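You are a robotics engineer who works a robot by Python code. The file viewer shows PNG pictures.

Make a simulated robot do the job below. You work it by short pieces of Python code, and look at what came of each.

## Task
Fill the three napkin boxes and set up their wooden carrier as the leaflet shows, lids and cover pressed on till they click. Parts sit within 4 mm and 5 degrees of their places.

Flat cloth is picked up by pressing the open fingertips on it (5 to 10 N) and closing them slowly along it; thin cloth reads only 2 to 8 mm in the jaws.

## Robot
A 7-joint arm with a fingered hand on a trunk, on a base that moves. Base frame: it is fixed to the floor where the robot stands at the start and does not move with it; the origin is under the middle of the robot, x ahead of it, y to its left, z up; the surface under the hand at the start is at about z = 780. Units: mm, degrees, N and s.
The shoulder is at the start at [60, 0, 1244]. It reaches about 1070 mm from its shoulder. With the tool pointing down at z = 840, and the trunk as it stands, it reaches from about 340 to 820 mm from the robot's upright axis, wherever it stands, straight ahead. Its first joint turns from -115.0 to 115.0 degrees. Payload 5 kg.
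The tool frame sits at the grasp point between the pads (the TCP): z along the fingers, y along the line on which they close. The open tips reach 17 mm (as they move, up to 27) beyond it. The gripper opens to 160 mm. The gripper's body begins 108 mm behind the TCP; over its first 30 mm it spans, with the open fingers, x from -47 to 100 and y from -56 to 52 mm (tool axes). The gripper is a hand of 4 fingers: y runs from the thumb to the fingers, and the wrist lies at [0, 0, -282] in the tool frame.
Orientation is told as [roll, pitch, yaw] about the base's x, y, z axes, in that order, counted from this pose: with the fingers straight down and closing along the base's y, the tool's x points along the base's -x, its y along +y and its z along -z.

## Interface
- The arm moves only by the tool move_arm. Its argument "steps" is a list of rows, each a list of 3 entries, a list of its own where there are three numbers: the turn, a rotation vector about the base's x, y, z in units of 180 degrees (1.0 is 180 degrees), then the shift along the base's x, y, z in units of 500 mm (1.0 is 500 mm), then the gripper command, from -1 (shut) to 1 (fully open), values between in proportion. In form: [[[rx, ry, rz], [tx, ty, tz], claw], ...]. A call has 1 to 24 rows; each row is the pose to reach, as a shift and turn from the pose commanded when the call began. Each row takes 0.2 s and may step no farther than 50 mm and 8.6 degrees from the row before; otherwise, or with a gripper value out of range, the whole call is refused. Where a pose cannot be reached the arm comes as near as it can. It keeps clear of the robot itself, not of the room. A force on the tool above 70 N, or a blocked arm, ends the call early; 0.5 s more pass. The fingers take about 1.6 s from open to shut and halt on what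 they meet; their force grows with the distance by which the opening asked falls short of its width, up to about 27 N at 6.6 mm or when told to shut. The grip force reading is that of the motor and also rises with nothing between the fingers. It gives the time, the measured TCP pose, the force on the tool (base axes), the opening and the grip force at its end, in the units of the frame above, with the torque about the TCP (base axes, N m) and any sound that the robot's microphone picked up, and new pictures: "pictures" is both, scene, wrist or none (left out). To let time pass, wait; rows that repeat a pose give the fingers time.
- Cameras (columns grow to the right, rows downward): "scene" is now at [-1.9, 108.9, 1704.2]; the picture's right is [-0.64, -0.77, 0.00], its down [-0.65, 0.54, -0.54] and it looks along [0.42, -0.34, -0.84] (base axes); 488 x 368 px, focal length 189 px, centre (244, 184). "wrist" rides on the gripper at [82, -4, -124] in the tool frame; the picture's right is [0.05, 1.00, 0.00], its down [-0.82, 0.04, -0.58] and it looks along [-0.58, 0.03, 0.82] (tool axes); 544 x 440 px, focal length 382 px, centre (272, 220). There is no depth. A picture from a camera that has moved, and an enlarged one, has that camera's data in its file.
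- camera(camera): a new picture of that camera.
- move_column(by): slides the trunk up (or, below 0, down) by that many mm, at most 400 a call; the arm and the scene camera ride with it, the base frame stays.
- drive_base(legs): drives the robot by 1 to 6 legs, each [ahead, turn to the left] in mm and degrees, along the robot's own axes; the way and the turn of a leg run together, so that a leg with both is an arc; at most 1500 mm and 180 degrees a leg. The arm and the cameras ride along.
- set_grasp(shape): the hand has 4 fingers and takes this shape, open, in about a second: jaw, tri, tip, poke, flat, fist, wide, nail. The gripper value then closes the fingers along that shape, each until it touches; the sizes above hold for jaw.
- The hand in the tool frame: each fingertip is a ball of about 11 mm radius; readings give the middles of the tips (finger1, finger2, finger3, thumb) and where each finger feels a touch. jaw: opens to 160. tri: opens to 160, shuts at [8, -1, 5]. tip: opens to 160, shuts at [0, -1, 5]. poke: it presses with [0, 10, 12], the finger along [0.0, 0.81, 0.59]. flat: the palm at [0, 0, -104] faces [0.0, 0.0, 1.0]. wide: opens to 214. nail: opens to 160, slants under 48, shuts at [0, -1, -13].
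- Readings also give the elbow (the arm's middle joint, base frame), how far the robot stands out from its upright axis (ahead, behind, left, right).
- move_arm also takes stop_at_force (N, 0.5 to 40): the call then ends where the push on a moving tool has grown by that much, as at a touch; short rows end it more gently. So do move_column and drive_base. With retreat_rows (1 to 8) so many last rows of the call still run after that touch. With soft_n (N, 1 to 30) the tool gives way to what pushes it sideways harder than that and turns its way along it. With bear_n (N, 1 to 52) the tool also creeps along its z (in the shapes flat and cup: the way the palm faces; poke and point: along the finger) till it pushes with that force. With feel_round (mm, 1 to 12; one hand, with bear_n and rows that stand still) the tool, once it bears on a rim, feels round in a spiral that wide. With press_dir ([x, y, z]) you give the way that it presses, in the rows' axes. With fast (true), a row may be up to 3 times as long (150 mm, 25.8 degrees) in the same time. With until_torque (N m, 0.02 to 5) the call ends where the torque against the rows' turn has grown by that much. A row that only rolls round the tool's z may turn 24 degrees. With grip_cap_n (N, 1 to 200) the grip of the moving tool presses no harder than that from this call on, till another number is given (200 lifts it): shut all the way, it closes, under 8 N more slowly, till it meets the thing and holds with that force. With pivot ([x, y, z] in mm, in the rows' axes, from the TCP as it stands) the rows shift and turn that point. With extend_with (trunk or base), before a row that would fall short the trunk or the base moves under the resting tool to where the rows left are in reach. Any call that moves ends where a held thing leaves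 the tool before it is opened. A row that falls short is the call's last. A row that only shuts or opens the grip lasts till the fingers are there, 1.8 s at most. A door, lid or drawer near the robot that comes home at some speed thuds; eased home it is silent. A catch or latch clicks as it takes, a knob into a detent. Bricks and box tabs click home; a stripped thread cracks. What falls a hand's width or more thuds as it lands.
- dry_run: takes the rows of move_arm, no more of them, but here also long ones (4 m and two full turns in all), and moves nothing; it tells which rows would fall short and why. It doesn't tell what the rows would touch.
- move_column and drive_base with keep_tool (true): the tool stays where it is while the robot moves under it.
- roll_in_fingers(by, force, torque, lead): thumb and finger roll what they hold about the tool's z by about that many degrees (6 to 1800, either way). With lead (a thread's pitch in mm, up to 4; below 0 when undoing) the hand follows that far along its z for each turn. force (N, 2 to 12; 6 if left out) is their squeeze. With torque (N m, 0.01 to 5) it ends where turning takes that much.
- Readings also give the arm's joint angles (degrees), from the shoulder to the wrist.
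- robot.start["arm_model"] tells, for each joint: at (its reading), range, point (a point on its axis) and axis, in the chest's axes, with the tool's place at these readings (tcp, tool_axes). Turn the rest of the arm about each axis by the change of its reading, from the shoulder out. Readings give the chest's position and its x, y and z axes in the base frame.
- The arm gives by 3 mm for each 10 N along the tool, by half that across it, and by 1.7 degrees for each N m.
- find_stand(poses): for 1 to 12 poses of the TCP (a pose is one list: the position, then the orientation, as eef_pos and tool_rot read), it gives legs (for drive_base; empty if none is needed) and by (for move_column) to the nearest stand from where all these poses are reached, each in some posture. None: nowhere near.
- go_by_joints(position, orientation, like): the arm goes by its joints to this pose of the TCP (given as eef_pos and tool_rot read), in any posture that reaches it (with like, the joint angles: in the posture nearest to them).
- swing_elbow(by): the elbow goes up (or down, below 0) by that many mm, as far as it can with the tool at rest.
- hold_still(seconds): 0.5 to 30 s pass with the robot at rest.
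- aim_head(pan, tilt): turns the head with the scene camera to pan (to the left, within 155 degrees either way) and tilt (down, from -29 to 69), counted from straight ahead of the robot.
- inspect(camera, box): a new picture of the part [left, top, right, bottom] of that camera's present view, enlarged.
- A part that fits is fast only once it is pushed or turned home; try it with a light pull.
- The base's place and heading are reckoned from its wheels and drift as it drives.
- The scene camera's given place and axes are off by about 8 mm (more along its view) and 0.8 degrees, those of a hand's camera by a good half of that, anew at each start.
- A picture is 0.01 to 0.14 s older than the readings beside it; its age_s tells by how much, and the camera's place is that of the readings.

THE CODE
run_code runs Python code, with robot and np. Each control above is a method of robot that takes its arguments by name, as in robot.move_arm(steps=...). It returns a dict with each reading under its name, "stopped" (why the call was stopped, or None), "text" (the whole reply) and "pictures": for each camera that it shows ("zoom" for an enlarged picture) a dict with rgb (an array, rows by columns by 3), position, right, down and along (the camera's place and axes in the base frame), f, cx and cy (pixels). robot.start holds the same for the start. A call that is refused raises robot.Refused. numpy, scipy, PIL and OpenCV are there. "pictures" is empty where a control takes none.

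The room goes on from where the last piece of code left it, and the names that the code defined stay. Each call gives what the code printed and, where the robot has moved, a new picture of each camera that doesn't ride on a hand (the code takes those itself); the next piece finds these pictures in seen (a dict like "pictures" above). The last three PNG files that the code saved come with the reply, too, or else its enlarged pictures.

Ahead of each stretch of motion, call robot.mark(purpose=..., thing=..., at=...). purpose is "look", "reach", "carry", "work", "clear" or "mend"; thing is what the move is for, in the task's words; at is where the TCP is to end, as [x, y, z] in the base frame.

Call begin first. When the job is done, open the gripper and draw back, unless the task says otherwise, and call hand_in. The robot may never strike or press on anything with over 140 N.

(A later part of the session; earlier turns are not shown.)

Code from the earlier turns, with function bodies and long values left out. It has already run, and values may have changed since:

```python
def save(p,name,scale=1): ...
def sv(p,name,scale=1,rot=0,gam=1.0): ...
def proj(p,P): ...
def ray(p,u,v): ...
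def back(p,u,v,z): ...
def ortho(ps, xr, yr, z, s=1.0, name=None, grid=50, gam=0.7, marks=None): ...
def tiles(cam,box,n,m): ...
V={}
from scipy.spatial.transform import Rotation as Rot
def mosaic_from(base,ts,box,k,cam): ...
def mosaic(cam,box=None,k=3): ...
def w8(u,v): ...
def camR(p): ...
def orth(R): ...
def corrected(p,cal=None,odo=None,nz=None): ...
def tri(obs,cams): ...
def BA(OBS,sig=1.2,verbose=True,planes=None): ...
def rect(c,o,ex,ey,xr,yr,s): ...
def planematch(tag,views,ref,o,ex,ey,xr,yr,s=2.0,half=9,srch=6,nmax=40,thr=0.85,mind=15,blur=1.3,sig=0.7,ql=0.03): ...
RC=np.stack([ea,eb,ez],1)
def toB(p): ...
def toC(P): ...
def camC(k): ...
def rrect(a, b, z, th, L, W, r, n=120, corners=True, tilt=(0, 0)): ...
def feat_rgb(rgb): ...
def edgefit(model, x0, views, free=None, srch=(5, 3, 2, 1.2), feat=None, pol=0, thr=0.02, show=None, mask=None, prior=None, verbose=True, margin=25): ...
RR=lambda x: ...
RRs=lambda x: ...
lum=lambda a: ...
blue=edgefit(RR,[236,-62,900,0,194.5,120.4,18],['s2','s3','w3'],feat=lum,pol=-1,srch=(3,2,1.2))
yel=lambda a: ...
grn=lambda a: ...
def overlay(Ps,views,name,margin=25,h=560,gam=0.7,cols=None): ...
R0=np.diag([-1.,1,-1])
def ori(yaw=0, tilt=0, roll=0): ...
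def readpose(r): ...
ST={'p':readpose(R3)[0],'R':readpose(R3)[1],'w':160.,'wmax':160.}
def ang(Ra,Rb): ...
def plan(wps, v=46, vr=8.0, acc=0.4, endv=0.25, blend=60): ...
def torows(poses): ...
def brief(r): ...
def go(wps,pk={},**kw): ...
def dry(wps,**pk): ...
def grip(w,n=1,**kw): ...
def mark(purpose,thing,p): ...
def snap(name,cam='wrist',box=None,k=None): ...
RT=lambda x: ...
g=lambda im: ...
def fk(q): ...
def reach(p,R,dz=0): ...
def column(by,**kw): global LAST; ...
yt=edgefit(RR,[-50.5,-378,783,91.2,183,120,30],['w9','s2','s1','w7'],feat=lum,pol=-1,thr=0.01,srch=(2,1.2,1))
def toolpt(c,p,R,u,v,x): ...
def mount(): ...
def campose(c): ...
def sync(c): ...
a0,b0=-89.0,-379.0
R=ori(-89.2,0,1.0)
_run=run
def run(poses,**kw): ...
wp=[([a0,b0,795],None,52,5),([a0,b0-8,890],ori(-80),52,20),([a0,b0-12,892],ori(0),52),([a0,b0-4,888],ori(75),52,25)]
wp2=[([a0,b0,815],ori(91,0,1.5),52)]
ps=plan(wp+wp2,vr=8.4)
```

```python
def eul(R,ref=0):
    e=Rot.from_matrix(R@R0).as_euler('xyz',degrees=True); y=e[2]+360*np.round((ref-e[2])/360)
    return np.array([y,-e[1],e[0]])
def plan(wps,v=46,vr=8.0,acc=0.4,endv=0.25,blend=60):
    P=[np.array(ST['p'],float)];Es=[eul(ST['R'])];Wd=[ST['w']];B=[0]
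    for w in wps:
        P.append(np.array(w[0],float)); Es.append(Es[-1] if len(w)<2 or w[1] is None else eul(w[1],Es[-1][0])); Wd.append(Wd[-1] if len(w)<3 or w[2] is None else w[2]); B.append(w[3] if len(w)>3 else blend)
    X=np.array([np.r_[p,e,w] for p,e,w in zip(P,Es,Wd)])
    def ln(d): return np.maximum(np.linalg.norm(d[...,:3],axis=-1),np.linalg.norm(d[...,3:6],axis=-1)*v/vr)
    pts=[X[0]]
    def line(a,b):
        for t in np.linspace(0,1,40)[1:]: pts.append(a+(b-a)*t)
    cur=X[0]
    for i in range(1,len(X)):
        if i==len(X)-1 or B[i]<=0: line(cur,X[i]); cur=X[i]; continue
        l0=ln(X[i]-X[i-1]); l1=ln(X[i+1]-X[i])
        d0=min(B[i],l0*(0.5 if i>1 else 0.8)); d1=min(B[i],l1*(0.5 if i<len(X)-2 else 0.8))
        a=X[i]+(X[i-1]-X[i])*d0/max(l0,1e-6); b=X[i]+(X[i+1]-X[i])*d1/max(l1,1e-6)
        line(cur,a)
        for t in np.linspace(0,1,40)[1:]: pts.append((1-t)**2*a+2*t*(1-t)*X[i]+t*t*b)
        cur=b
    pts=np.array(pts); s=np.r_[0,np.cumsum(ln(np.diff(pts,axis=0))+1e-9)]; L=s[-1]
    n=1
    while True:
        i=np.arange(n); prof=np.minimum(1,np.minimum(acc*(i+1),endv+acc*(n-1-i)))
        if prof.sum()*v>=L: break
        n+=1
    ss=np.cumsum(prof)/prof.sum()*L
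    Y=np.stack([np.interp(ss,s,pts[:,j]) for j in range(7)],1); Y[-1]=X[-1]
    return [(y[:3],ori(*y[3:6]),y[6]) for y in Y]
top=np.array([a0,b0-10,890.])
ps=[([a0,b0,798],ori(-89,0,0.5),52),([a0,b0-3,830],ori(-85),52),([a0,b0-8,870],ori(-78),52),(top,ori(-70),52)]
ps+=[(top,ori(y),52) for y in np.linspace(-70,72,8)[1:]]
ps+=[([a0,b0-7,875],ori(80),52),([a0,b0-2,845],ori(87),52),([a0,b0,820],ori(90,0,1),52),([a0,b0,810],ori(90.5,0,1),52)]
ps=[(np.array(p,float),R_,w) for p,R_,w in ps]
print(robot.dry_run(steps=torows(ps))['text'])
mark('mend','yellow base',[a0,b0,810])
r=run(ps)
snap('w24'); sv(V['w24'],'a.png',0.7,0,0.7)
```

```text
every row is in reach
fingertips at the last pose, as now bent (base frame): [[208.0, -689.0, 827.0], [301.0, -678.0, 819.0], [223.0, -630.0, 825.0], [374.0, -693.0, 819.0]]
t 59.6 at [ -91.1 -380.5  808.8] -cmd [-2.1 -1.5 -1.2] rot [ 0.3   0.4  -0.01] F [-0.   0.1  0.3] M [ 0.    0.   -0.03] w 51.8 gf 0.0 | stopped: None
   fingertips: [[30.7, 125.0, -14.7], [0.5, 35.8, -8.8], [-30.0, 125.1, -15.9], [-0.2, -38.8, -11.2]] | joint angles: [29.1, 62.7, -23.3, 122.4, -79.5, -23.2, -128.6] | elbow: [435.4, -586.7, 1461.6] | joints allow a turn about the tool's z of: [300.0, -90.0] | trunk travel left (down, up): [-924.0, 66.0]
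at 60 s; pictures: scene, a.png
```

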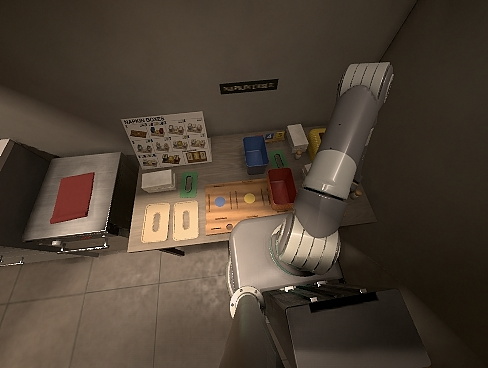

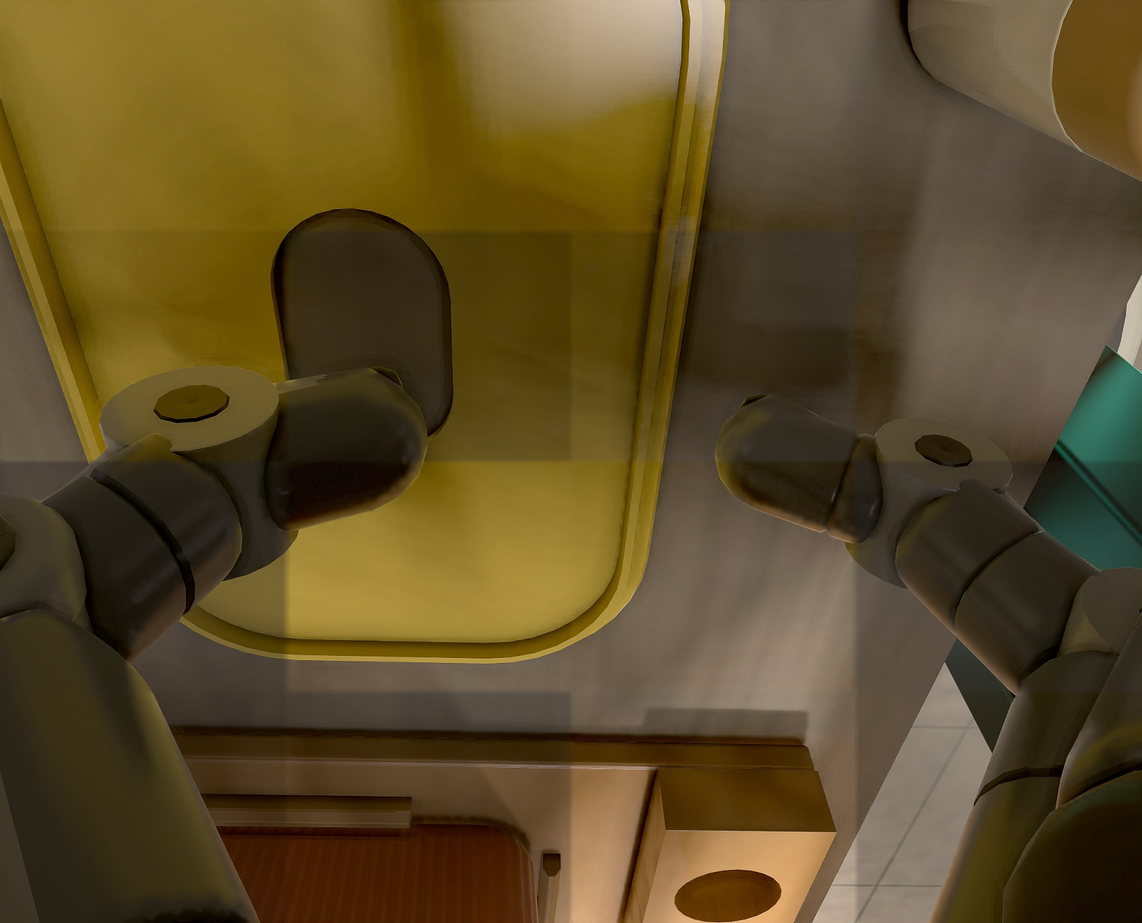

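```python
MT,MR,s1_,s2_=mount(); print(MT)
def relcam(k,pose=None):
    c=dict(V[k]); p,R=pose or V[k]['cmd']; p=np.array(p,float)
    Rb=RC@R@MR; c.update(position=toB(p+R@MT),right=Rb[:,0],down=Rb[:,1],along=Rb[:,2]); c.pop('nz',None)
    V[k+'c']=c; return k+'c'
sync(V['w24']); V['w24']['cmd']=(ST['p'].copy(),ST['R'].copy())
k=relcam('w24')
x=edgefit(RT,np.r_[-47,-378,789,90.5,yt[4:],0,0],[k],free=[0,1,3],feat=lum,pol=-1,thr=0.01,srch=(6,4,2,1))
yh2=edgefit(RR,[x[0],x[1],783.8,x[3],56.9,35.5,17.7],[k],free=[0,1],feat=yel,pol=-1,thr=0.01,srch=(4,3,2,1))
overlay([RT(x)[0],RR(yh2)[0]],[k],'a.png',h=800)
c=camC(k)
for n,(u,v),z in [('edge',(690,300),782),('hole',(451,330),783.8),('holeend',(348,209),783.8)]: print(n,back(c,u/0.7,v/0.7,z))
```

```text
[  80.73   -4.31 -124.97]
sync [ -89.36 -380.35  808.78] [ -91.14 -380.46  808.8 ] roll,tilt,yaw [ 1.36  0.3  90.47]
[ -45.57 -377.78  789.     90.4   184.68  120.03   34.34    0.      0.  ] {'w24c': (74, 0.43)}
[ -46.41 -380.33  783.8    90.4    56.9    35.5    17.7 ] {'w24c': (91, 0.51)}
edge [-114.55 -392.64  782.  ]
hole [ -64.24 -383.86  783.8 ]
holeend [ -44.98 -408.62  783.8 ]
at 60 s; pictures: a.png
```

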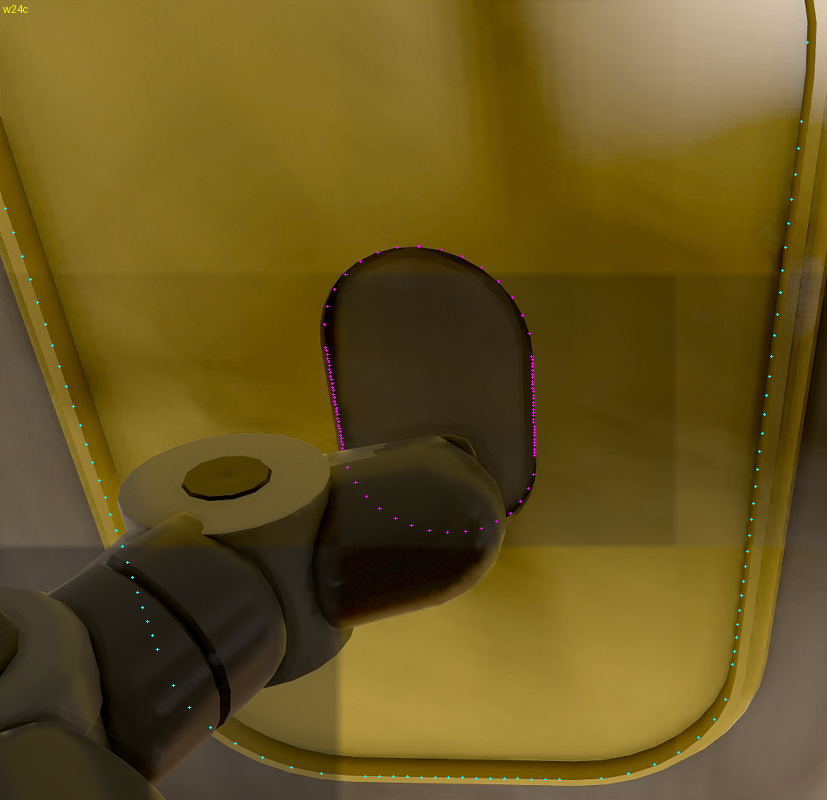

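```python
R=ori(90.4,0,0.9); a0,b0=-90.9,-380.0
mark('mend','yellow base',[a0,b0,779.5])
r=go([([a0,b0,797],R,52,5),([a0,b0,782],)],pk=dict(v=11,acc=0.7,endv=0.25))
r=run([([a0,b0,780.5],R,0),([a0,b0,779.3],R,0),([a0,b0,779.3],R,0),([a0,b0,779.3],R,0)],grip_cap_n=7.5)
snap('w25'); sv(V['w25'],'a.png',0.7,0,0.7)
```

```text
rows 4
t 60.9 at [ -89.5 -378.2  783.5] -cmd [1.4 1.8 1.5] rot [ 0.3  -0.1   0.09] F [0.1 0.3 1.7] M [-0.01 -0.07  0.01] w 51.7 gf 0.0 | stopped: None
   fingertips: [[30.7, 125.0, -14.7], [0.5, 35.8, -8.8], [-30.0, 125.1, -15.9], [0.6, -38.2, -10.6]] | touch: [-, -, -, [4.8, -32.2, 1.9]] | joint angles: [29.8, 66.5, -22.4, 120.3, -72.4, -23.8, -134.3] | elbow: [443.9, -592.9, 1435.0] | joints allow a turn about the tool's z of: [360.0, -90.0] | trunk travel left (down, up): [-924.0, 66.0]
t 62.1 at [ -90.  -379.4  779.6] -cmd [0.9 0.6 0.3] rot [ 0.3  -0.1   0.09] F [ 1.   0.2 -0.1] M [ 0.01 -0.03  0.01] w 37.9 gf 6.9 | stopped: None
   mean force: [-0.02, -0.03, 0.66] | fingertips: [[30.1, 117.8, -9.9], [0.9, 29.7, -11.2], [-30.7, 118.7, -10.2], [-0.4, -33.2, -13.5]] | touch: [-, [-1.1, 23.5, -1.1], -, [0.4, -24.0, -1.4]] | joint angles: [29.7, 66.9, -22.3, 120.0, -72.1, -23.8, -134.4] | elbow: [440.0, -592.9, 1432.2] | joints allow a turn about the tool's z of: [360.0, -90.0] | trunk travel left (down, up): [-924.0, 66.0]
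at 62 s; pictures: scene, a.png
```

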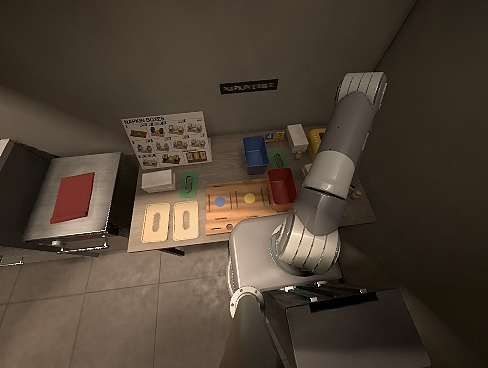

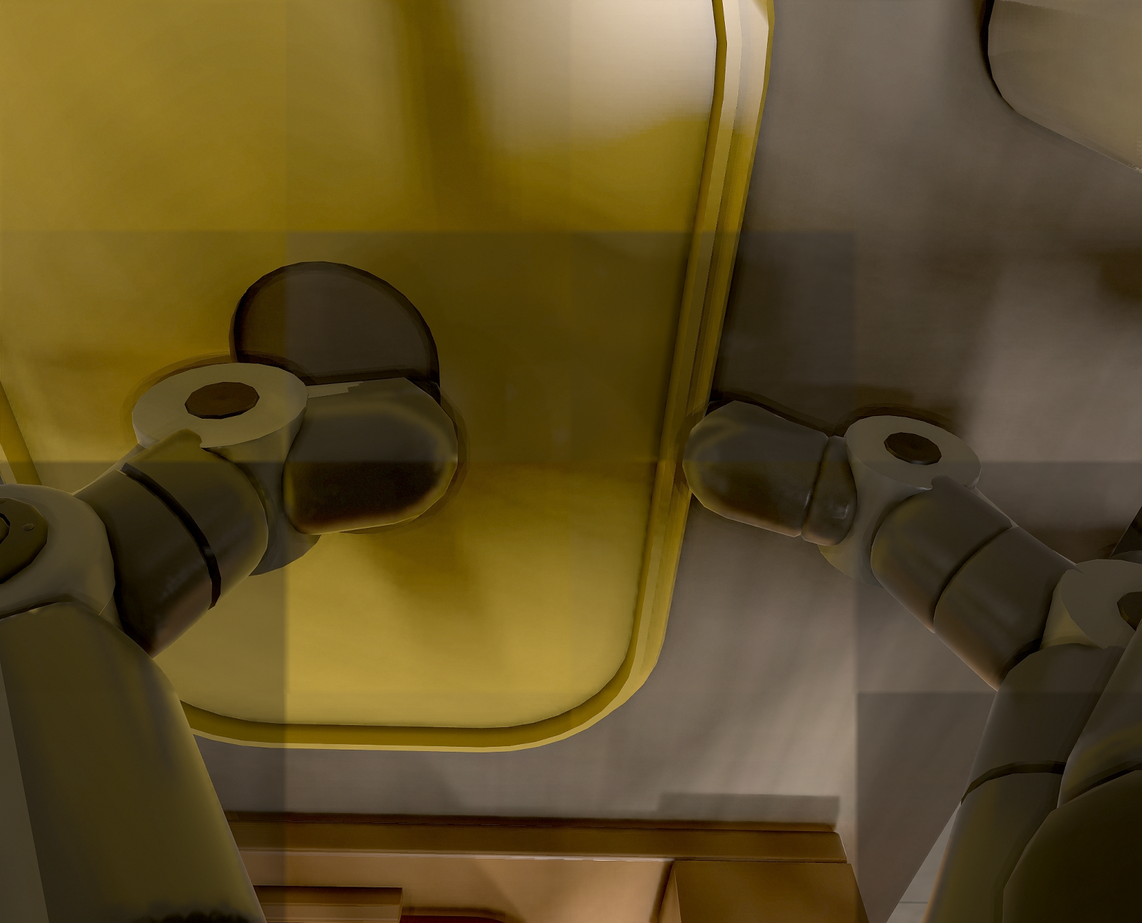

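```python
mark('carry','yellow base',[0,41.5,795])
r=run([([a0,b0,z],R,0) for z in (781,785,791,799,805)],grip_cap_n=7.5)
snap('w26'); sv(V['w26'],'a.png',0.7,0,0.7)
```

```text
t 63.6 at [ -90.6 -379.4  805. ] -cmd [0.3 0.6 0. ] rot [0.3  0.   0.09] F [-1.2 -1.1 -0.5] M [-0.01  0.01  0.  ] w 37.3 gf 7.6 | stopped: None
   fingertips: [[29.5, 94.0, 3.8], [0.9, 29.7, -11.2], [-30.3, 93.9, 4.5], [-0.4, -33.2, -13.5]] | touch: [-, [0.1, 23.8, -1.5], -, [1.6, -23.8, -1.2]] | joint angles: [29.3, 63.1, -23.2, 122.5, -76.9, -23.6, -130.9] | elbow: [437.4, -586.2, 1456.3] | joints allow a turn about the tool's z of: [360.0, -90.0] | trunk travel left (down, up): [-924.0, 66.0]
at 64 s; pictures: scene, a.png
```

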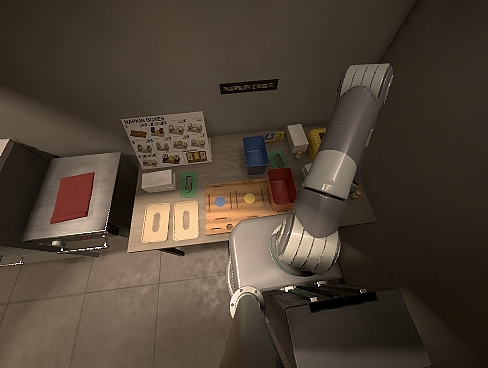

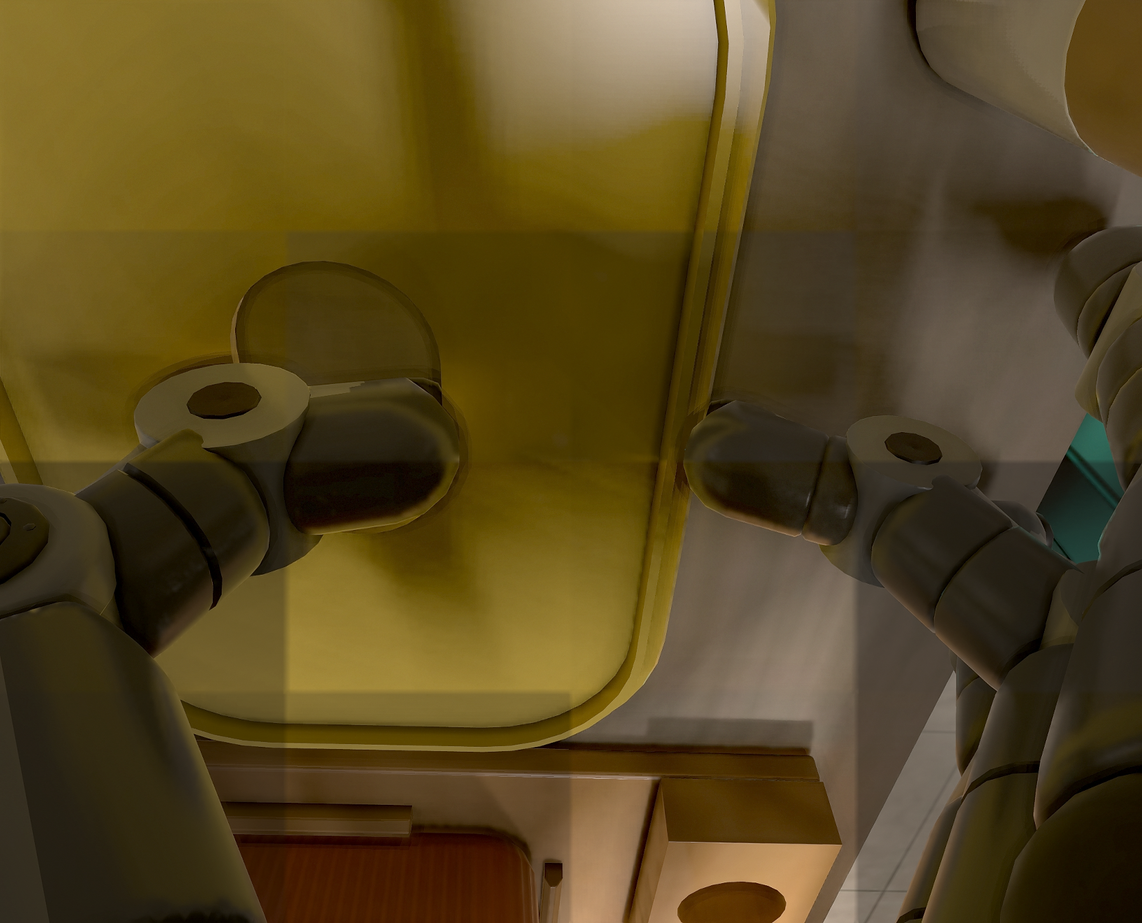

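```python
r=robot.hold_still(seconds=1.5); LAST=r; brief(r)
```

```text
t 65.1 at [ -90.6 -379.8  806. ] -cmd [0.3 0.2 1. ] rot [0.3  0.   0.09] F [-0.2 -0.  -0.6] M [-0.02  0.06  0.  ] w 37.3 gf 7.0 | stopped: None
   mean force: [0.02, -0.19, -0.43] | fingertips: [[29.5, 94.0, 3.8], [0.9, 29.7, -11.2], [-30.3, 93.9, 4.5], [-0.4, -33.2, -13.5]] | touch: [-, [0.5, 24.4, -1.2], -, [1.0, -24.0, -1.4]] | joint angles: [29.3, 63.0, -23.2, 122.5, -77.1, -23.6, -130.7] | elbow: [437.5, -586.8, 1457.1] | trunk travel left (down, up): [-924.0, 66.0]
at 65 s; pictures: scene
```

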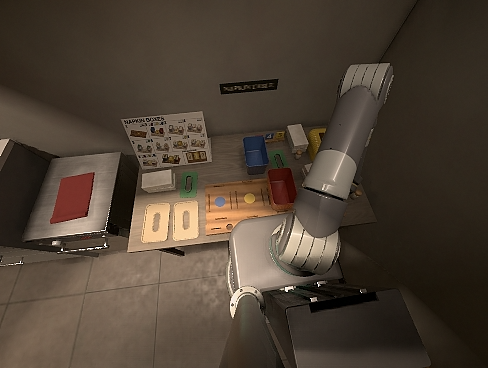

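```python
def inhand(x):
    # object pose (a,b,z,th,...,tilts) -> pose in the tool frame, from the commanded pose
    Ro=(Rot.from_euler('z',x[3],degrees=True)*Rot.from_euler('xy',x[7:9] if len(x)>7 else (0,0),degrees=True)).as_matrix()
    return (np.array(x[:3])-ST['p'])@ST['R'], ST['R'].T@Ro
k=relcam('w26')
x=edgefit(RT,np.r_[-48,-380,814,90.4,yt[4:],0,0],[k],free=[0,1,2,3,7],feat=lum,pol=-1,thr=0.01,srch=(4,2,1))
xh=edgefit(RR,[x[0],-380,809.3,x[3],56.9,35.5,17.7],[k],free=[0,1],srch=(3,2,1))
overlay([RT(x)[0],RR(xh)[0]],[k],'a.png',h=700)
print(inhand(xh)[0])
wp=[([-85,-380,955],ori(84,0,1),0,70),([5,-165,958],ori(35,0,1)),([2,50,950],ori(0,0,3),0,70),([0,43,828],ori(0,0,5.5))]
dry(wp,v=40)
```

```text
[ -47.98 -379.98  814.88   90.17  184.68  120.03   34.34   -0.02    0.  ] {'w26c': (44, 0.07)}
[ -48.31 -380.74  809.3    90.17   56.9    35.5    17.7 ] {'w26c': (95, 1.39)}
[  1.04 -42.51  -4.97]
19 rows: every row is in reach
fingertips at the last pose, as now bent (base frame): [[505.0, -192.0, 834.0], [521.0, -262.0, 843.0], [564.0, -205.0, 834.0], [507.0, -324.0, 838.0]]
at 65 s; pictures: scene, a.png
```

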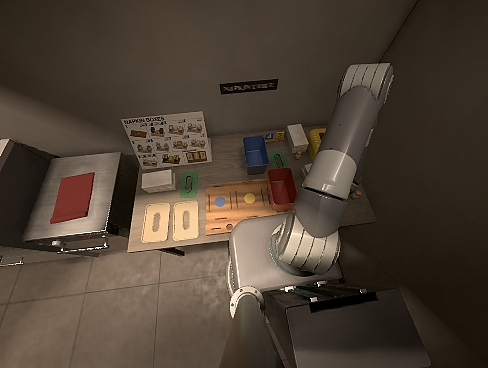

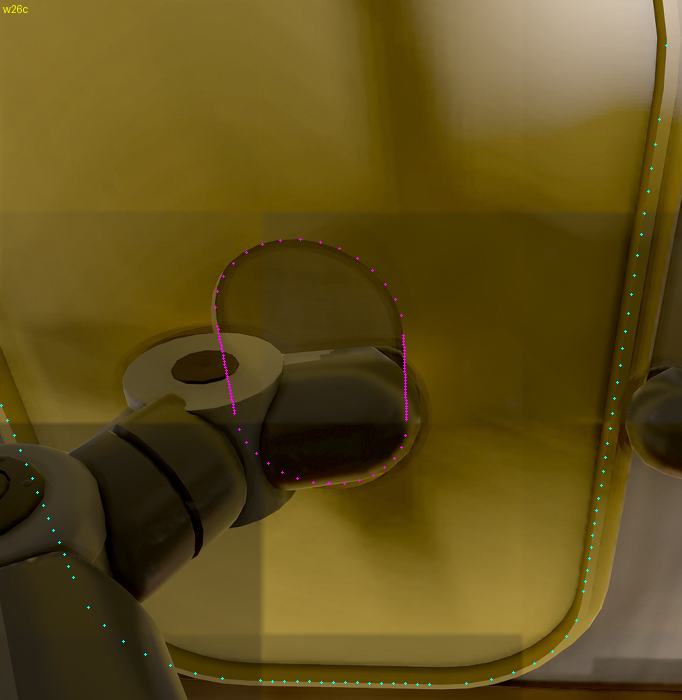

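```python
mark('carry','yellow base',[0.7,42.5,803])
r=go(wp,pk=dict(v=40,vr=7.5),grip_cap_n=7.5)
snap('w27'); snap('s27','scene',[170,130,330,250])
sv(V['w27'],'a.png',0.7,0,0.9); sv(V['s27'],'b.png',1.5,0,0.8)
```

```text
rows 20
t 69.5 at [  2.4  44.1 830.1] -cmd [2.4 1.1 2.1] rot [0.2  0.   0.19] F [ 0.4 -0.1  0.6] M [0.05 0.01 0.01] w 37.3 gf 7.4 | stopped: None
   fingertips: [[29.9, 94.1, 5.1], [0.9, 29.7, -11.2], [-30.3, 93.9, 4.5], [0.2, -33.0, -13.9]] | touch: [-, [-0.2, 24.2, -0.7], -, [1.2, -24.0, -1.6]] | joint angles: [-36.6, 58.3, -20.3, 130.6, -59.8, -28.2, 10.2] | elbow: [489.3, -204.1, 1486.7] | joints allow a turn about the tool's z of: [320.0, -240.0] | trunk travel left (down, up): [-924.0, 66.0]
at 69 s; pictures: scene, a.png, b.png
```

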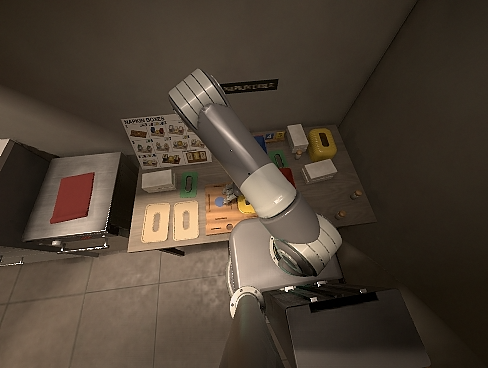

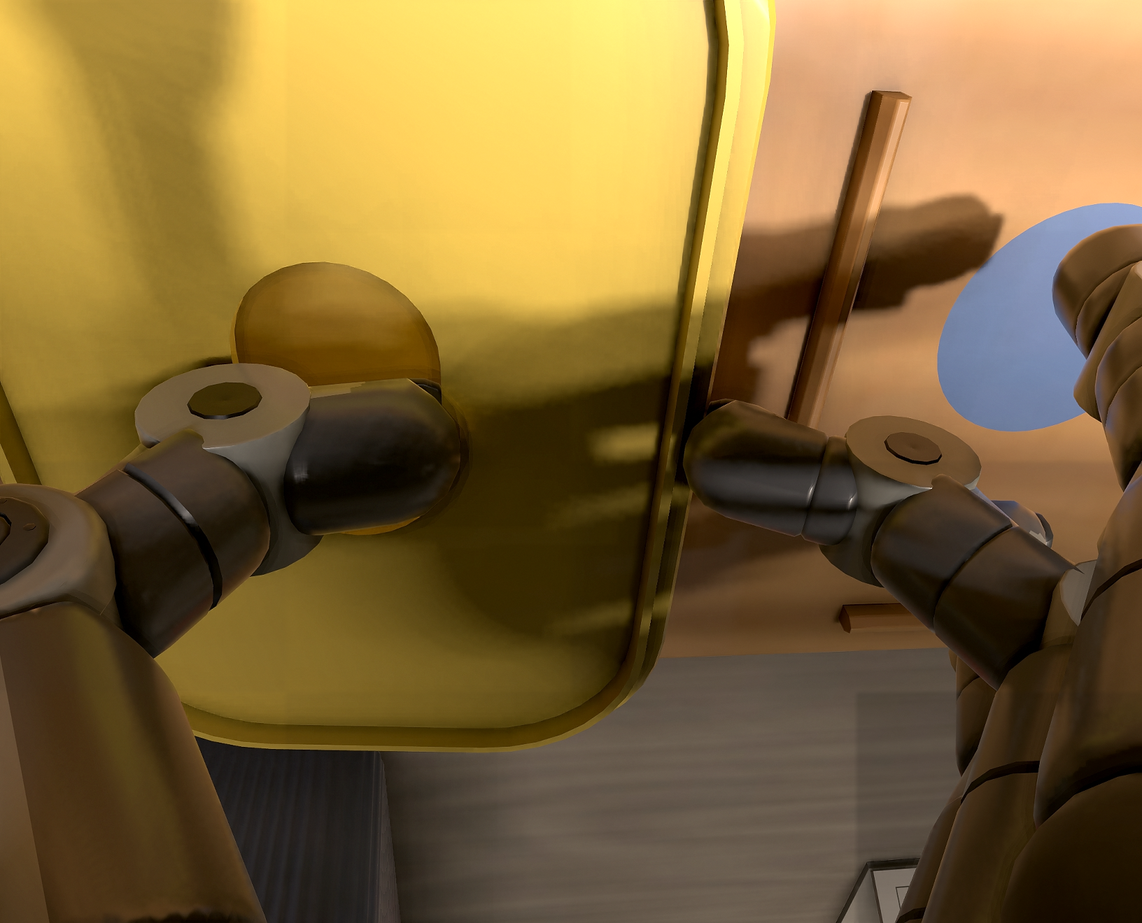

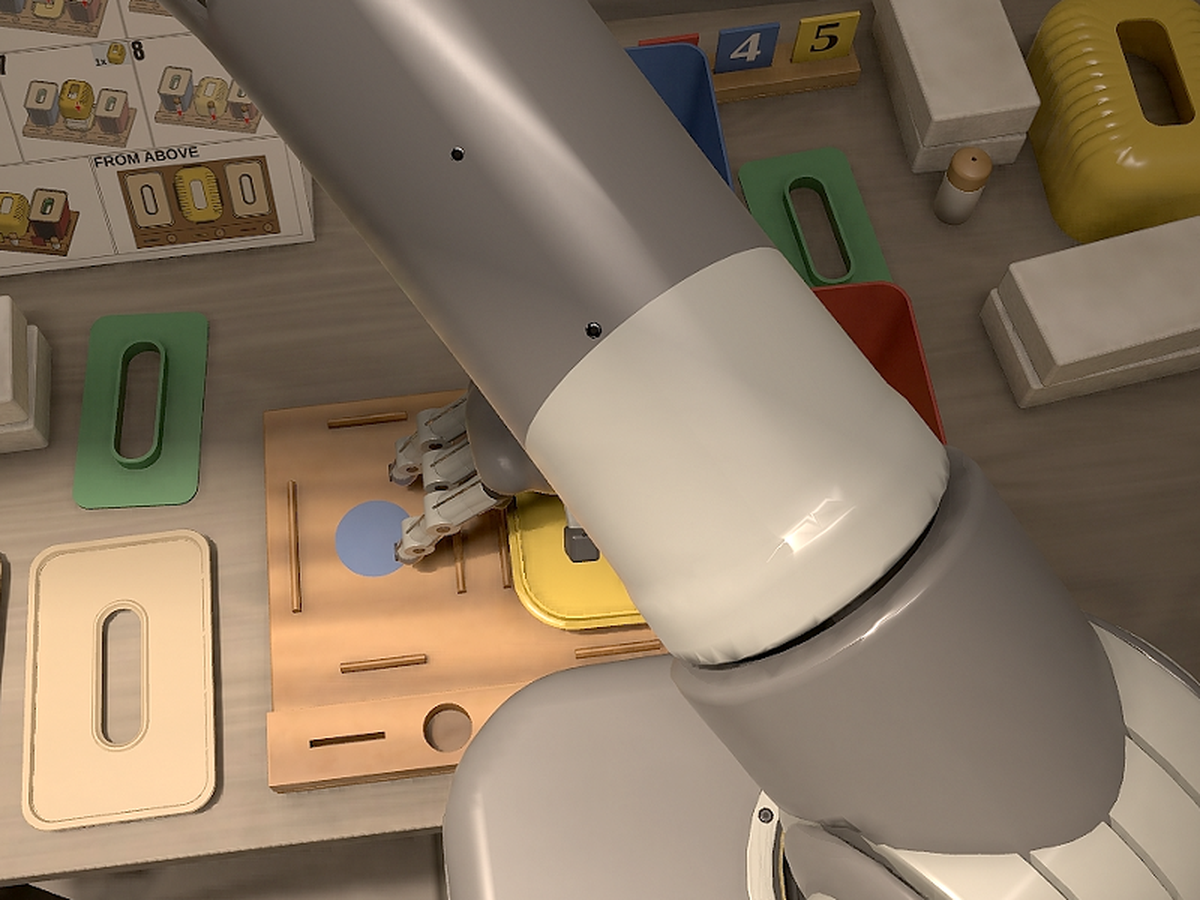

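```python
k=relcam('w27')
blu=lambda a:(a[...,2]-a[...,0])/(a.sum(2)+30)
CI=lambda x: rrect(x[0],x[1],x[2],0,2*x[3],2*x[3],x[3]-0.01,n=240)
def circ(x,n=72):
    t=np.linspace(0,2*np.pi,n,endpoint=False); N=np.stack([np.cos(t),np.sin(t),0*t],1); return np.array(x[:3])+x[3]*N,N
d=edgefit(circ,[0,165.5,792.1,30],[k],free=[0,1,3],feat=blu,pol=1,thr=0.01,srch=(4,2,1))
x=edgefit(RT,np.r_[0,0,834,0,yt[4:],4.6,0],[k],free=[0,1,2,3,7],feat=lum,pol=-1,thr=0.01,srch=(4,2,1))
xh=edgefit(RT,[0,0,829,x[3],56.9,35.5,17.7,4.6,0],[k],free=[0,1],srch=(3,2,1))
overlay([RT(x)[0],RT(xh)[0],circ(d)[0]],[k],'a.png',h=800)
c=camC(k)
for n,(u,v),z in [('ribend',(891,92),797),('rib',(805,415),796),('backrib',(843,618),795)]: print(n,back(c,u/0.7,v/0.7,z))
print(campose(V['w27'])[0]-ST['p'])
d2=edgefit(circ,[0,165.5,792.1,30],['s27'],free=[0,1,3],feat=blu,pol=1,thr=0.01,srch=(4,2,1))
```

```text
[ -1.28 166.25 792.1   30.44] {'w27c': (47, 0.05)}
[ -0.12  -0.59 834.58  -0.27 184.68 120.03  34.34   4.4    0.  ] {'w27c': (54, 0.08)}
[ -0.91   0.19 829.    -0.27  56.9   35.5   17.7    4.6    0.  ] {'w27c': (96, 1.62)}
ribend [-53.15 104.46 797.  ]
rib [ 21.13 104.92 796.  ]
backrib [ 95.16 134.78 795.  ]
[0.59 0.06 0.47]
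[ -0.74 165.29 792.1   29.99] {'s27': (62, 0.02)}
at 69 s; pictures: a.png
```

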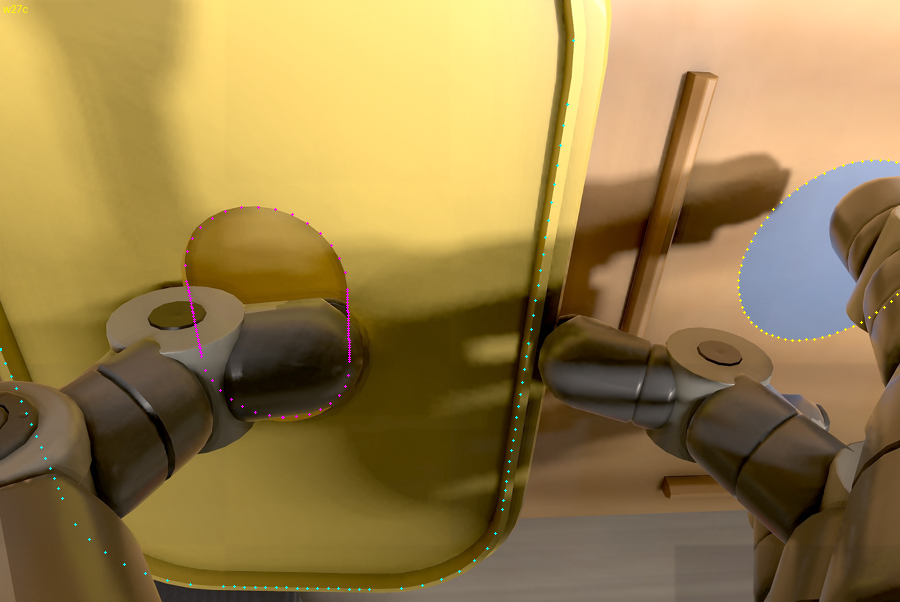

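```python
p=np.array([-0.8,42.4,799.6])
r=go([(p,ori(0.2,0,5.5))],pk=dict(v=9,acc=0.8,endv=0.25),grip_cap_n=7.5)
mark('clear','yellow base',p+[0,0,60])
r=grip(52,grip_cap_n=7.5)
snap('w28'); sv(V['w28'],'a.png',0.7,0,0.9)
```

```text
rows 5
t 70.8 at [  1.1  43.6 800.3] -cmd [1.9 1.2 0.7] rot [ 0.2   0.   -0.01] F [-0.8  0.2 -1.3] M [ 0.   -0.01  0.  ] w 36.7 gf 7.8 | stopped: None
   fingertips: [[29.9, 94.1, 5.1], [-0.1, 30.2, -9.3], [-30.3, 93.9, 4.5], [0.0, -31.8, -13.7]] | touch: [-, [-0.4, 24.7, -0.4], -, [0.9, -24.4, -1.8]] | joint angles: [-37.5, 63.4, -20.6, 128.1, -54.5, -30.7, 8.1] | elbow: [498.2, -193.4, 1456.5] | joints allow a turn about the tool's z of: [320.0, -230.0] | trunk travel left (down, up): [-924.0, 66.0]
t 72.1 at [  1.   43.5 800.6] -cmd [1.8 1.1 1. ] rot [ 0.2   0.   -0.01] F [ 0.2  0.7 -0.4] M [-0.03  0.    0.  ] w 51.9 gf 0.1 | stopped: None
   mean force: [-0.23, -0.03, 0.0] | fingertips: [[29.2, 122.7, -12.9], [-0.3, 37.5, -8.0], [-30.2, 122.7, -12.9], [0.1, -38.9, -11.1]] | joint angles: [-37.5, 63.4, -20.6, 128.2, -54.5, -30.7, 8.1] | elbow: [498.2, -193.4, 1456.5] | joints allow a turn about the tool's z of: [320.0, -230.0] | trunk travel left (down, up): [-924.0, 66.0]
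at 72 s; pictures: scene, a.png
```

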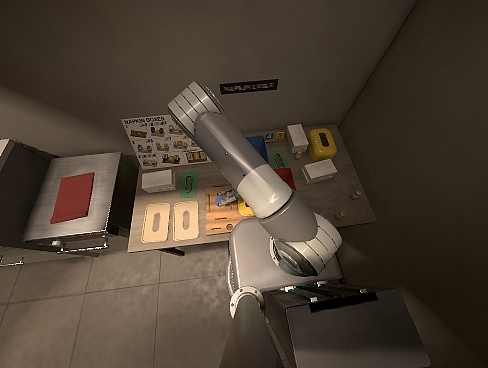

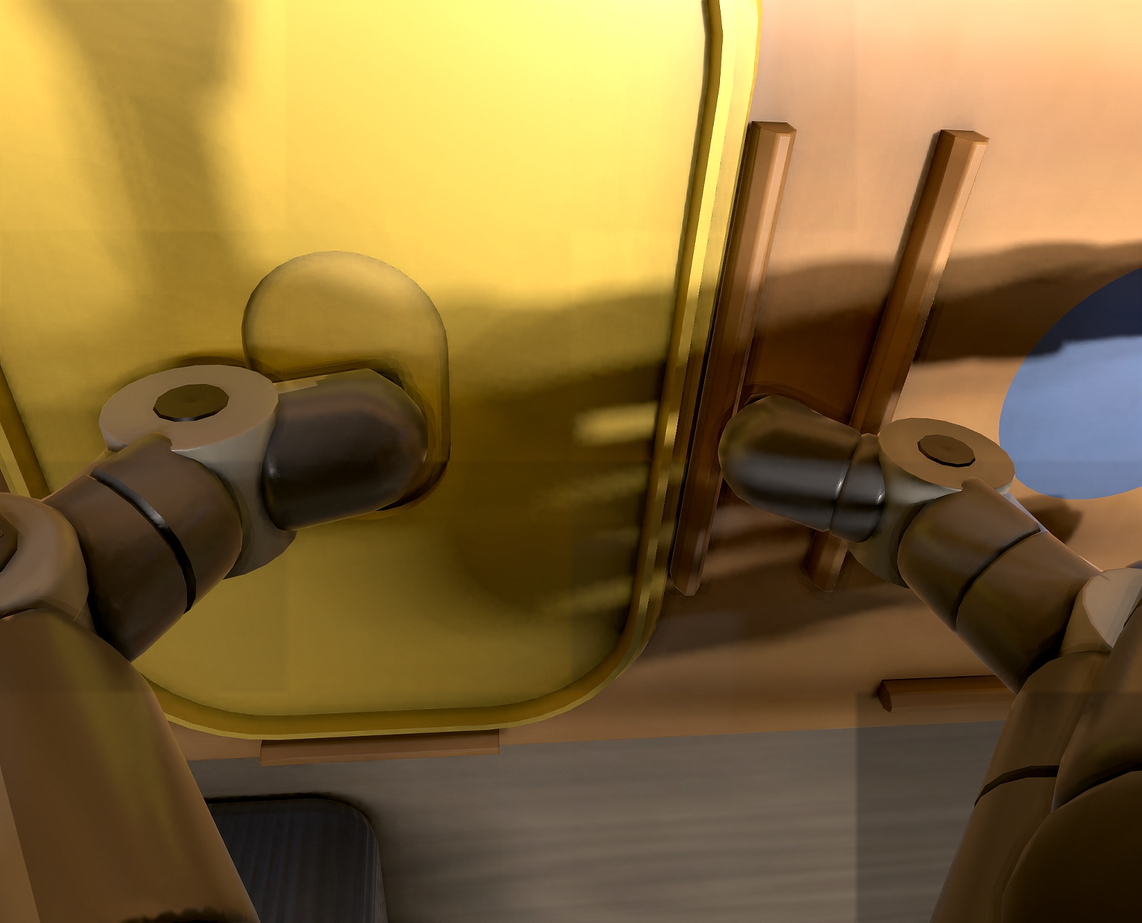

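```python
ST['p']=ST['p']+[1.0,0.7,0.6]
mark('clear','yellow base',[40,25,945])
r=go([([0,43,830],ori(0,0,3),52,15),([40,25,945],ori(0),52)],grip_cap_n=200)
r=robot.set_grasp(shape='jaw'); LAST=r; ST['w']=160; brief(r)
snap('w29'); snap('s29','scene',[170,110,330,250])
k=relcam('w29')
x=edgefit(RT,np.r_[0,0,801,0,yt[4:],0,0],[k],free=[0,1,2,3,7],feat=lum,pol=-1,thr=0.01,srch=(4,2,1))
xh=edgefit(RR,[0,0,796,x[3],56.9,35.5,17.7],[k],free=[0,1],srch=(3,2,1))
bl=edgefit(RR,blue,[k],free=[0,1,2,3],feat=lum,pol=-1,srch=(5,3,2,1.2))
overlay([RT(x)[0],RR(xh)[0],RR(bl)[0]],[k],'a.png',h=900,margin=300,gam=0.9)
```

```text
rows 6
t 73.8 at [ 41.2  24.6 946.1] -cmd [ 1.2 -0.4  1.1] rot [ 0.2  -0.1  -0.11] F [ 0.2 -0.8 -1. ] M [-0.01  0.03 -0.01] w 51.9 gf 0.1 | stopped: None
   fingertips: [[30.0, 121.7, -12.3], [0.6, 36.1, -8.0], [-30.7, 124.0, -14.9], [0.1, -38.9, -11.1]] | joint angles: [-45.6, 42.5, -33.4, 132.0, -107.3, -28.1, 55.1] | elbow: [418.7, -197.3, 1579.9] | joints allow a turn about the tool's z of: [120.0, -270.0] | trunk travel left (down, up): [-924.0, 66.0]
t 74.7 at [ 41.   24.8 945.6] -cmd [ 1.  -0.2  0.6] rot [ 0.1  -0.1  -0.11] F [-0.7  0.   0.6] M [0.01 0.03 0.  ] w 159.4 gf 0.0 | stopped: None
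   fingertips: [[30.8, 93.7, 6.3], [-0.2, 86.3, 8.2], [-29.6, 91.0, 5.6], [0.8, -89.6, 6.0]] | joint angles: [-45.7, 42.6, -33.4, 131.9, -107.3, -28.1, 55.2] | elbow: [414.7, -195.4, 1577.8] | trunk travel left (down, up): [-924.0, 66.0]
[  1.15   2.16 801.15  -0.06 184.68 120.03  34.34  -0.24   0.  ] {'w29c': (58, 0.05)}
[  1.35   2.55 796.    -0.06  56.9   35.5   17.7 ] {'w29c': (60, 0.1)}
[235.29 -61.56 907.94  -0.54 194.16 120.59  18.21] {'w29c': (48, 0.05)}
at 75 s; pictures: scene, a.png
```

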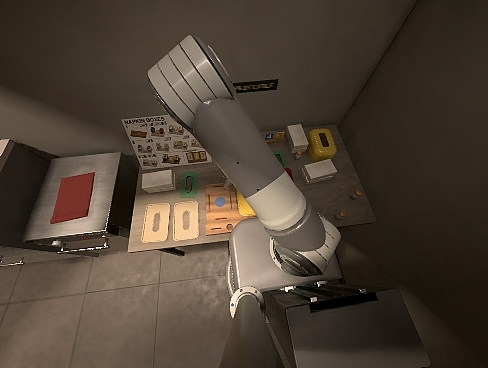

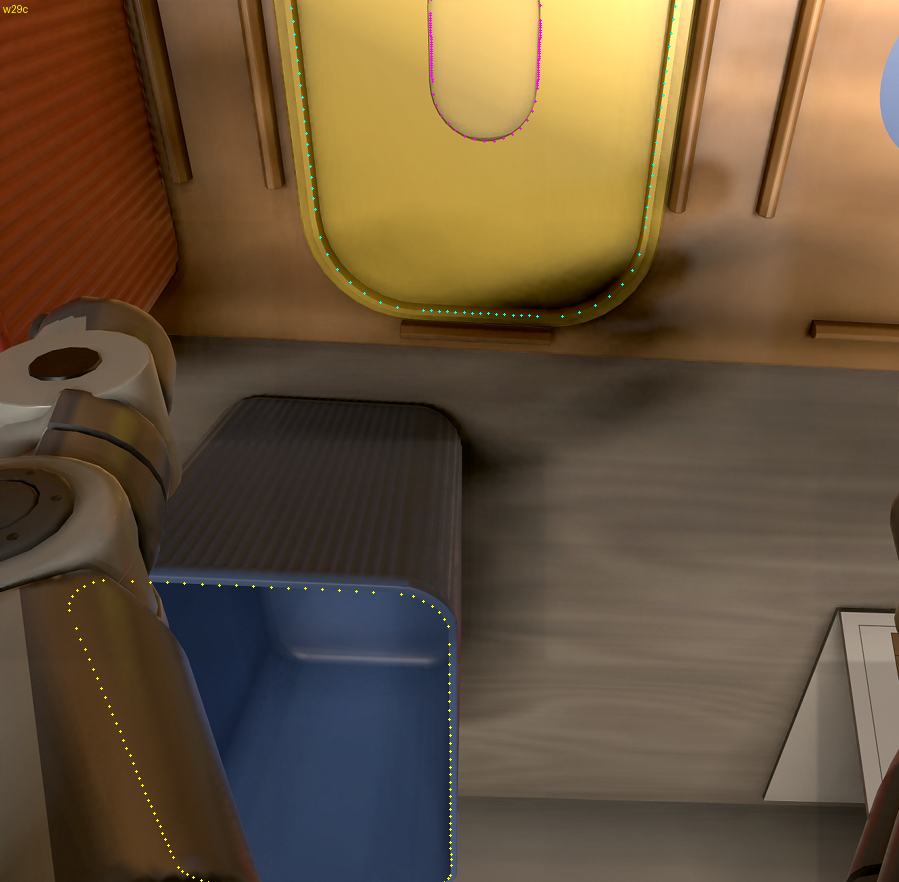

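```python
mark('reach','blue box',[235.3,-61,897])
r=go([([235.3,-60.5,942],ori(-0.5),148)])
snap('w30'); k=relcam('w30')
bl=edgefit(RR,blue,[k],free=[0,1,2,3],feat=lum,pol=-1,srch=(5,3,2,1.2))
overlay([RR(bl)[0]],[k],'a.png',h=800,margin=300,gam=0.8)
```

```text
rows 7
t 76.6 at [235.3 -60.8 941.9] -cmd [ 0.  -0.3 -0.1] rot [-0.   -0.2   0.09] F [-0.7  0.4 -0.5] M [ 0.01  0.   -0.02] w 147.1 gf 0.0 | stopped: None
   fingertips: [[30.1, 84.6, 6.4], [0.4, 83.1, 6.7], [-29.7, 84.7, 7.5], [-0.4, -86.2, 4.8]] | joint angles: [-29.9, 58.1, -39.7, 99.2, -114.1, -50.1, 68.0] | elbow: [505.1, -251.6, 1494.3] | joints allow a turn about the tool's z of: [100.0, -270.0] | trunk travel left (down, up): [-924.0, 66.0]
[236.66 -60.25 907.05  -0.58 194.16 120.59  18.21] {'w30c': (80, 0.03)}
at 77 s; pictures: scene, a.png
```

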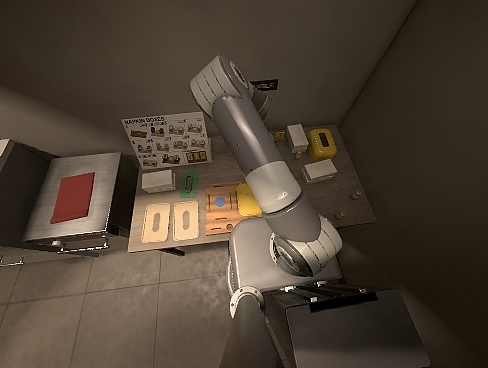

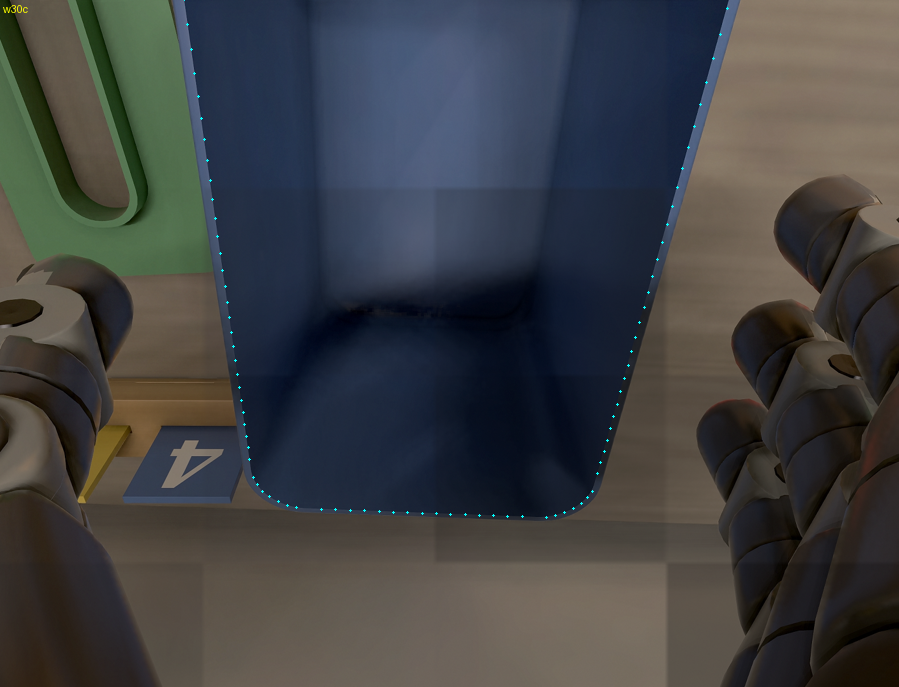

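```python
r=go([([236.2,-58.8,897],None,142)],pk=dict(v=25))
r=grip(0,grip_cap_n=16)
snap('w31'); k=relcam('w31')
bl=edgefit(RT,np.r_[bl,0,0],[k],free=[0,1,2,3,7],feat=lum,pol=-1,srch=(5,3,2,1.2))
overlay([RT(bl)[0]],[k],'a.png',h=700,margin=300,gam=0.8)
print(inhand(bl)[0])
```

```text
rows 4
t 77.9 at [235.9 -58.8 896.9] -cmd [-0.3  0.  -0.1] rot [-0.1  -0.2   0.09] F [-0.1  1.  -0.3] M [-0.03  0.01  0.02] w 142.3 gf 0.1 | stopped: None
   fingertips: [[30.5, 81.1, 7.1], [0.7, 80.6, 6.7], [-29.2, 81.1, 7.0], [0.4, -82.2, 4.8]] | joint angles: [-28.3, 63.0, -37.0, 96.9, -111.7, -46.9, 65.5] | elbow: [520.7, -259.2, 1462.0] | joints allow a turn about the tool's z of: [110.0, -260.0] | trunk travel left (down, up): [-924.0, 66.0]
t 79.4 at [235.9 -58.8 896.9] -cmd [-0.3  0.  -0.1] rot [-0.1  -0.3   0.09] F [ 0.7 -0.   0.2] M [-0.02  0.04 -0.02] w 117.9 gf 16.2 | stopped: None
   mean force: [-0.16, -0.07, 0.3] | fingertips: [[30.4, 68.4, 5.6], [0.0, 68.3, 6.4], [-29.8, 67.2, 6.5], [-0.4, -76.5, 3.5]] | touch: [[30.5, 58.4, 5.5], [0.1, 58.6, 5.3], [-30.1, 58.5, 5.9], [-0.6, -66.6, -6.2]] | joint angles: [-28.4, 63.0, -37.0, 96.9, -111.7, -46.8, 65.6] | elbow: [520.7, -259.2, 1462.0] | joints allow a turn about the tool's z of: [110.0, -260.0] | trunk travel left (down, up): [-924.0, 66.0]
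[235.37 -62.19 907.64  -0.69 194.16 120.59  18.21   0.03   0.  ] {'w31c': (71, 0.11)}
[  0.8   -3.39 -10.64]
at 79 s; pictures: scene, a.png
```

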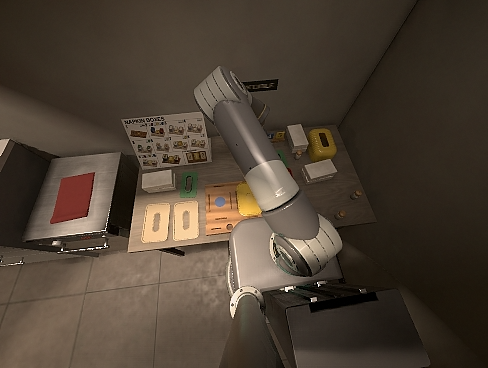

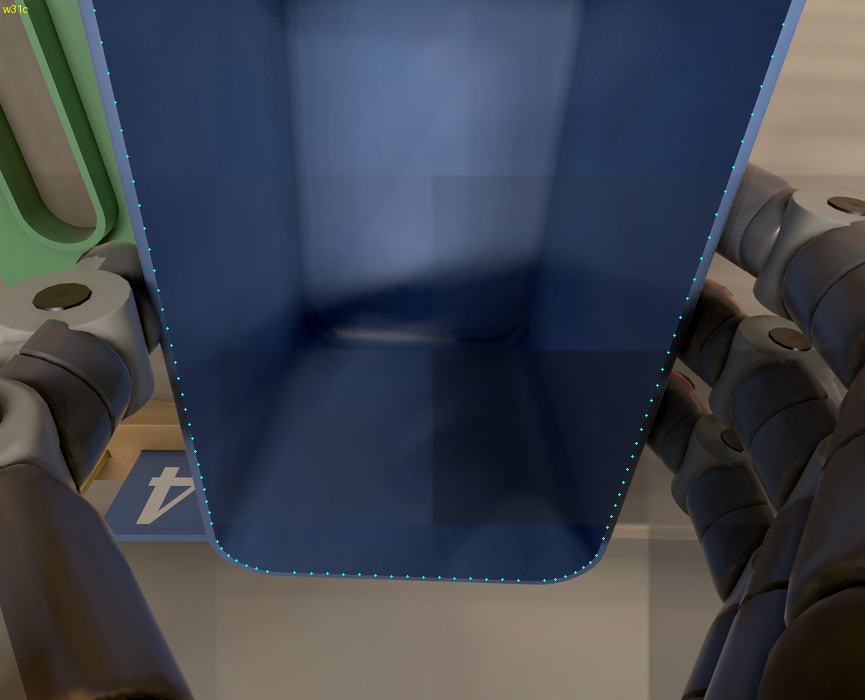

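```python
mark('carry','blue box',[0.5,169,909])
r=go([([232,-50,950],None,0,40),([185,50,950],ori(0)),([0.5,168.9,945],ori(0.1),0,30),([0.5,168.9,927],)])
snap('w32'); k=relcam('w32'); snap('s32','scene',[150,130,310,250])
bl=edgefit(RT,np.r_[0,165.5,937.5,0,blue[4:],0,0],[k],free=[0,1,2,3,7],feat=lum,pol=-1,srch=(5,3,2,1.2))
print(campose(V['w32'])[0]-ST['p'])
overlay([RT(bl)[0]],[k,'s32'],'a.png',h=700,margin=150,gam=0.8)
```

```text
rows 11
t 82.1 at [  2.3 169.5 926.8] -cmd [ 1.8  0.6 -0.2] rot [ 0.   -0.1  -0.01] F [ 0.9  0.1 -0.5] M [-0.01 -0.03  0.02] w 116.9 gf 16.4 | stopped: None
   fingertips: [[30.4, 68.4, 5.6], [0.0, 68.3, 6.4], [-29.8, 67.2, 6.5], [0.4, -73.9, 4.5]] | touch: [[30.5, 60.1, 6.7], [0.3, 59.8, 6.6], [-30.5, 60.0, 5.7], [0.0, -65.1, -5.5]] | joint angles: [-65.5, 46.7, -32.4, 126.1, -108.4, -29.8, 79.8] | elbow: [361.8, -104.4, 1553.6] | joints allow a turn about the tool's z of: [90.0, -290.0] | trunk travel left (down, up): [-924.0, 66.0]
[ -0.4  166.68 937.66   0.   194.16 120.59  18.21  -0.2    0.  ] {'w32c': (64, 0.21)}
[ 1.34 -0.05 -0.95]
at 82 s; pictures: scene, a.png
```

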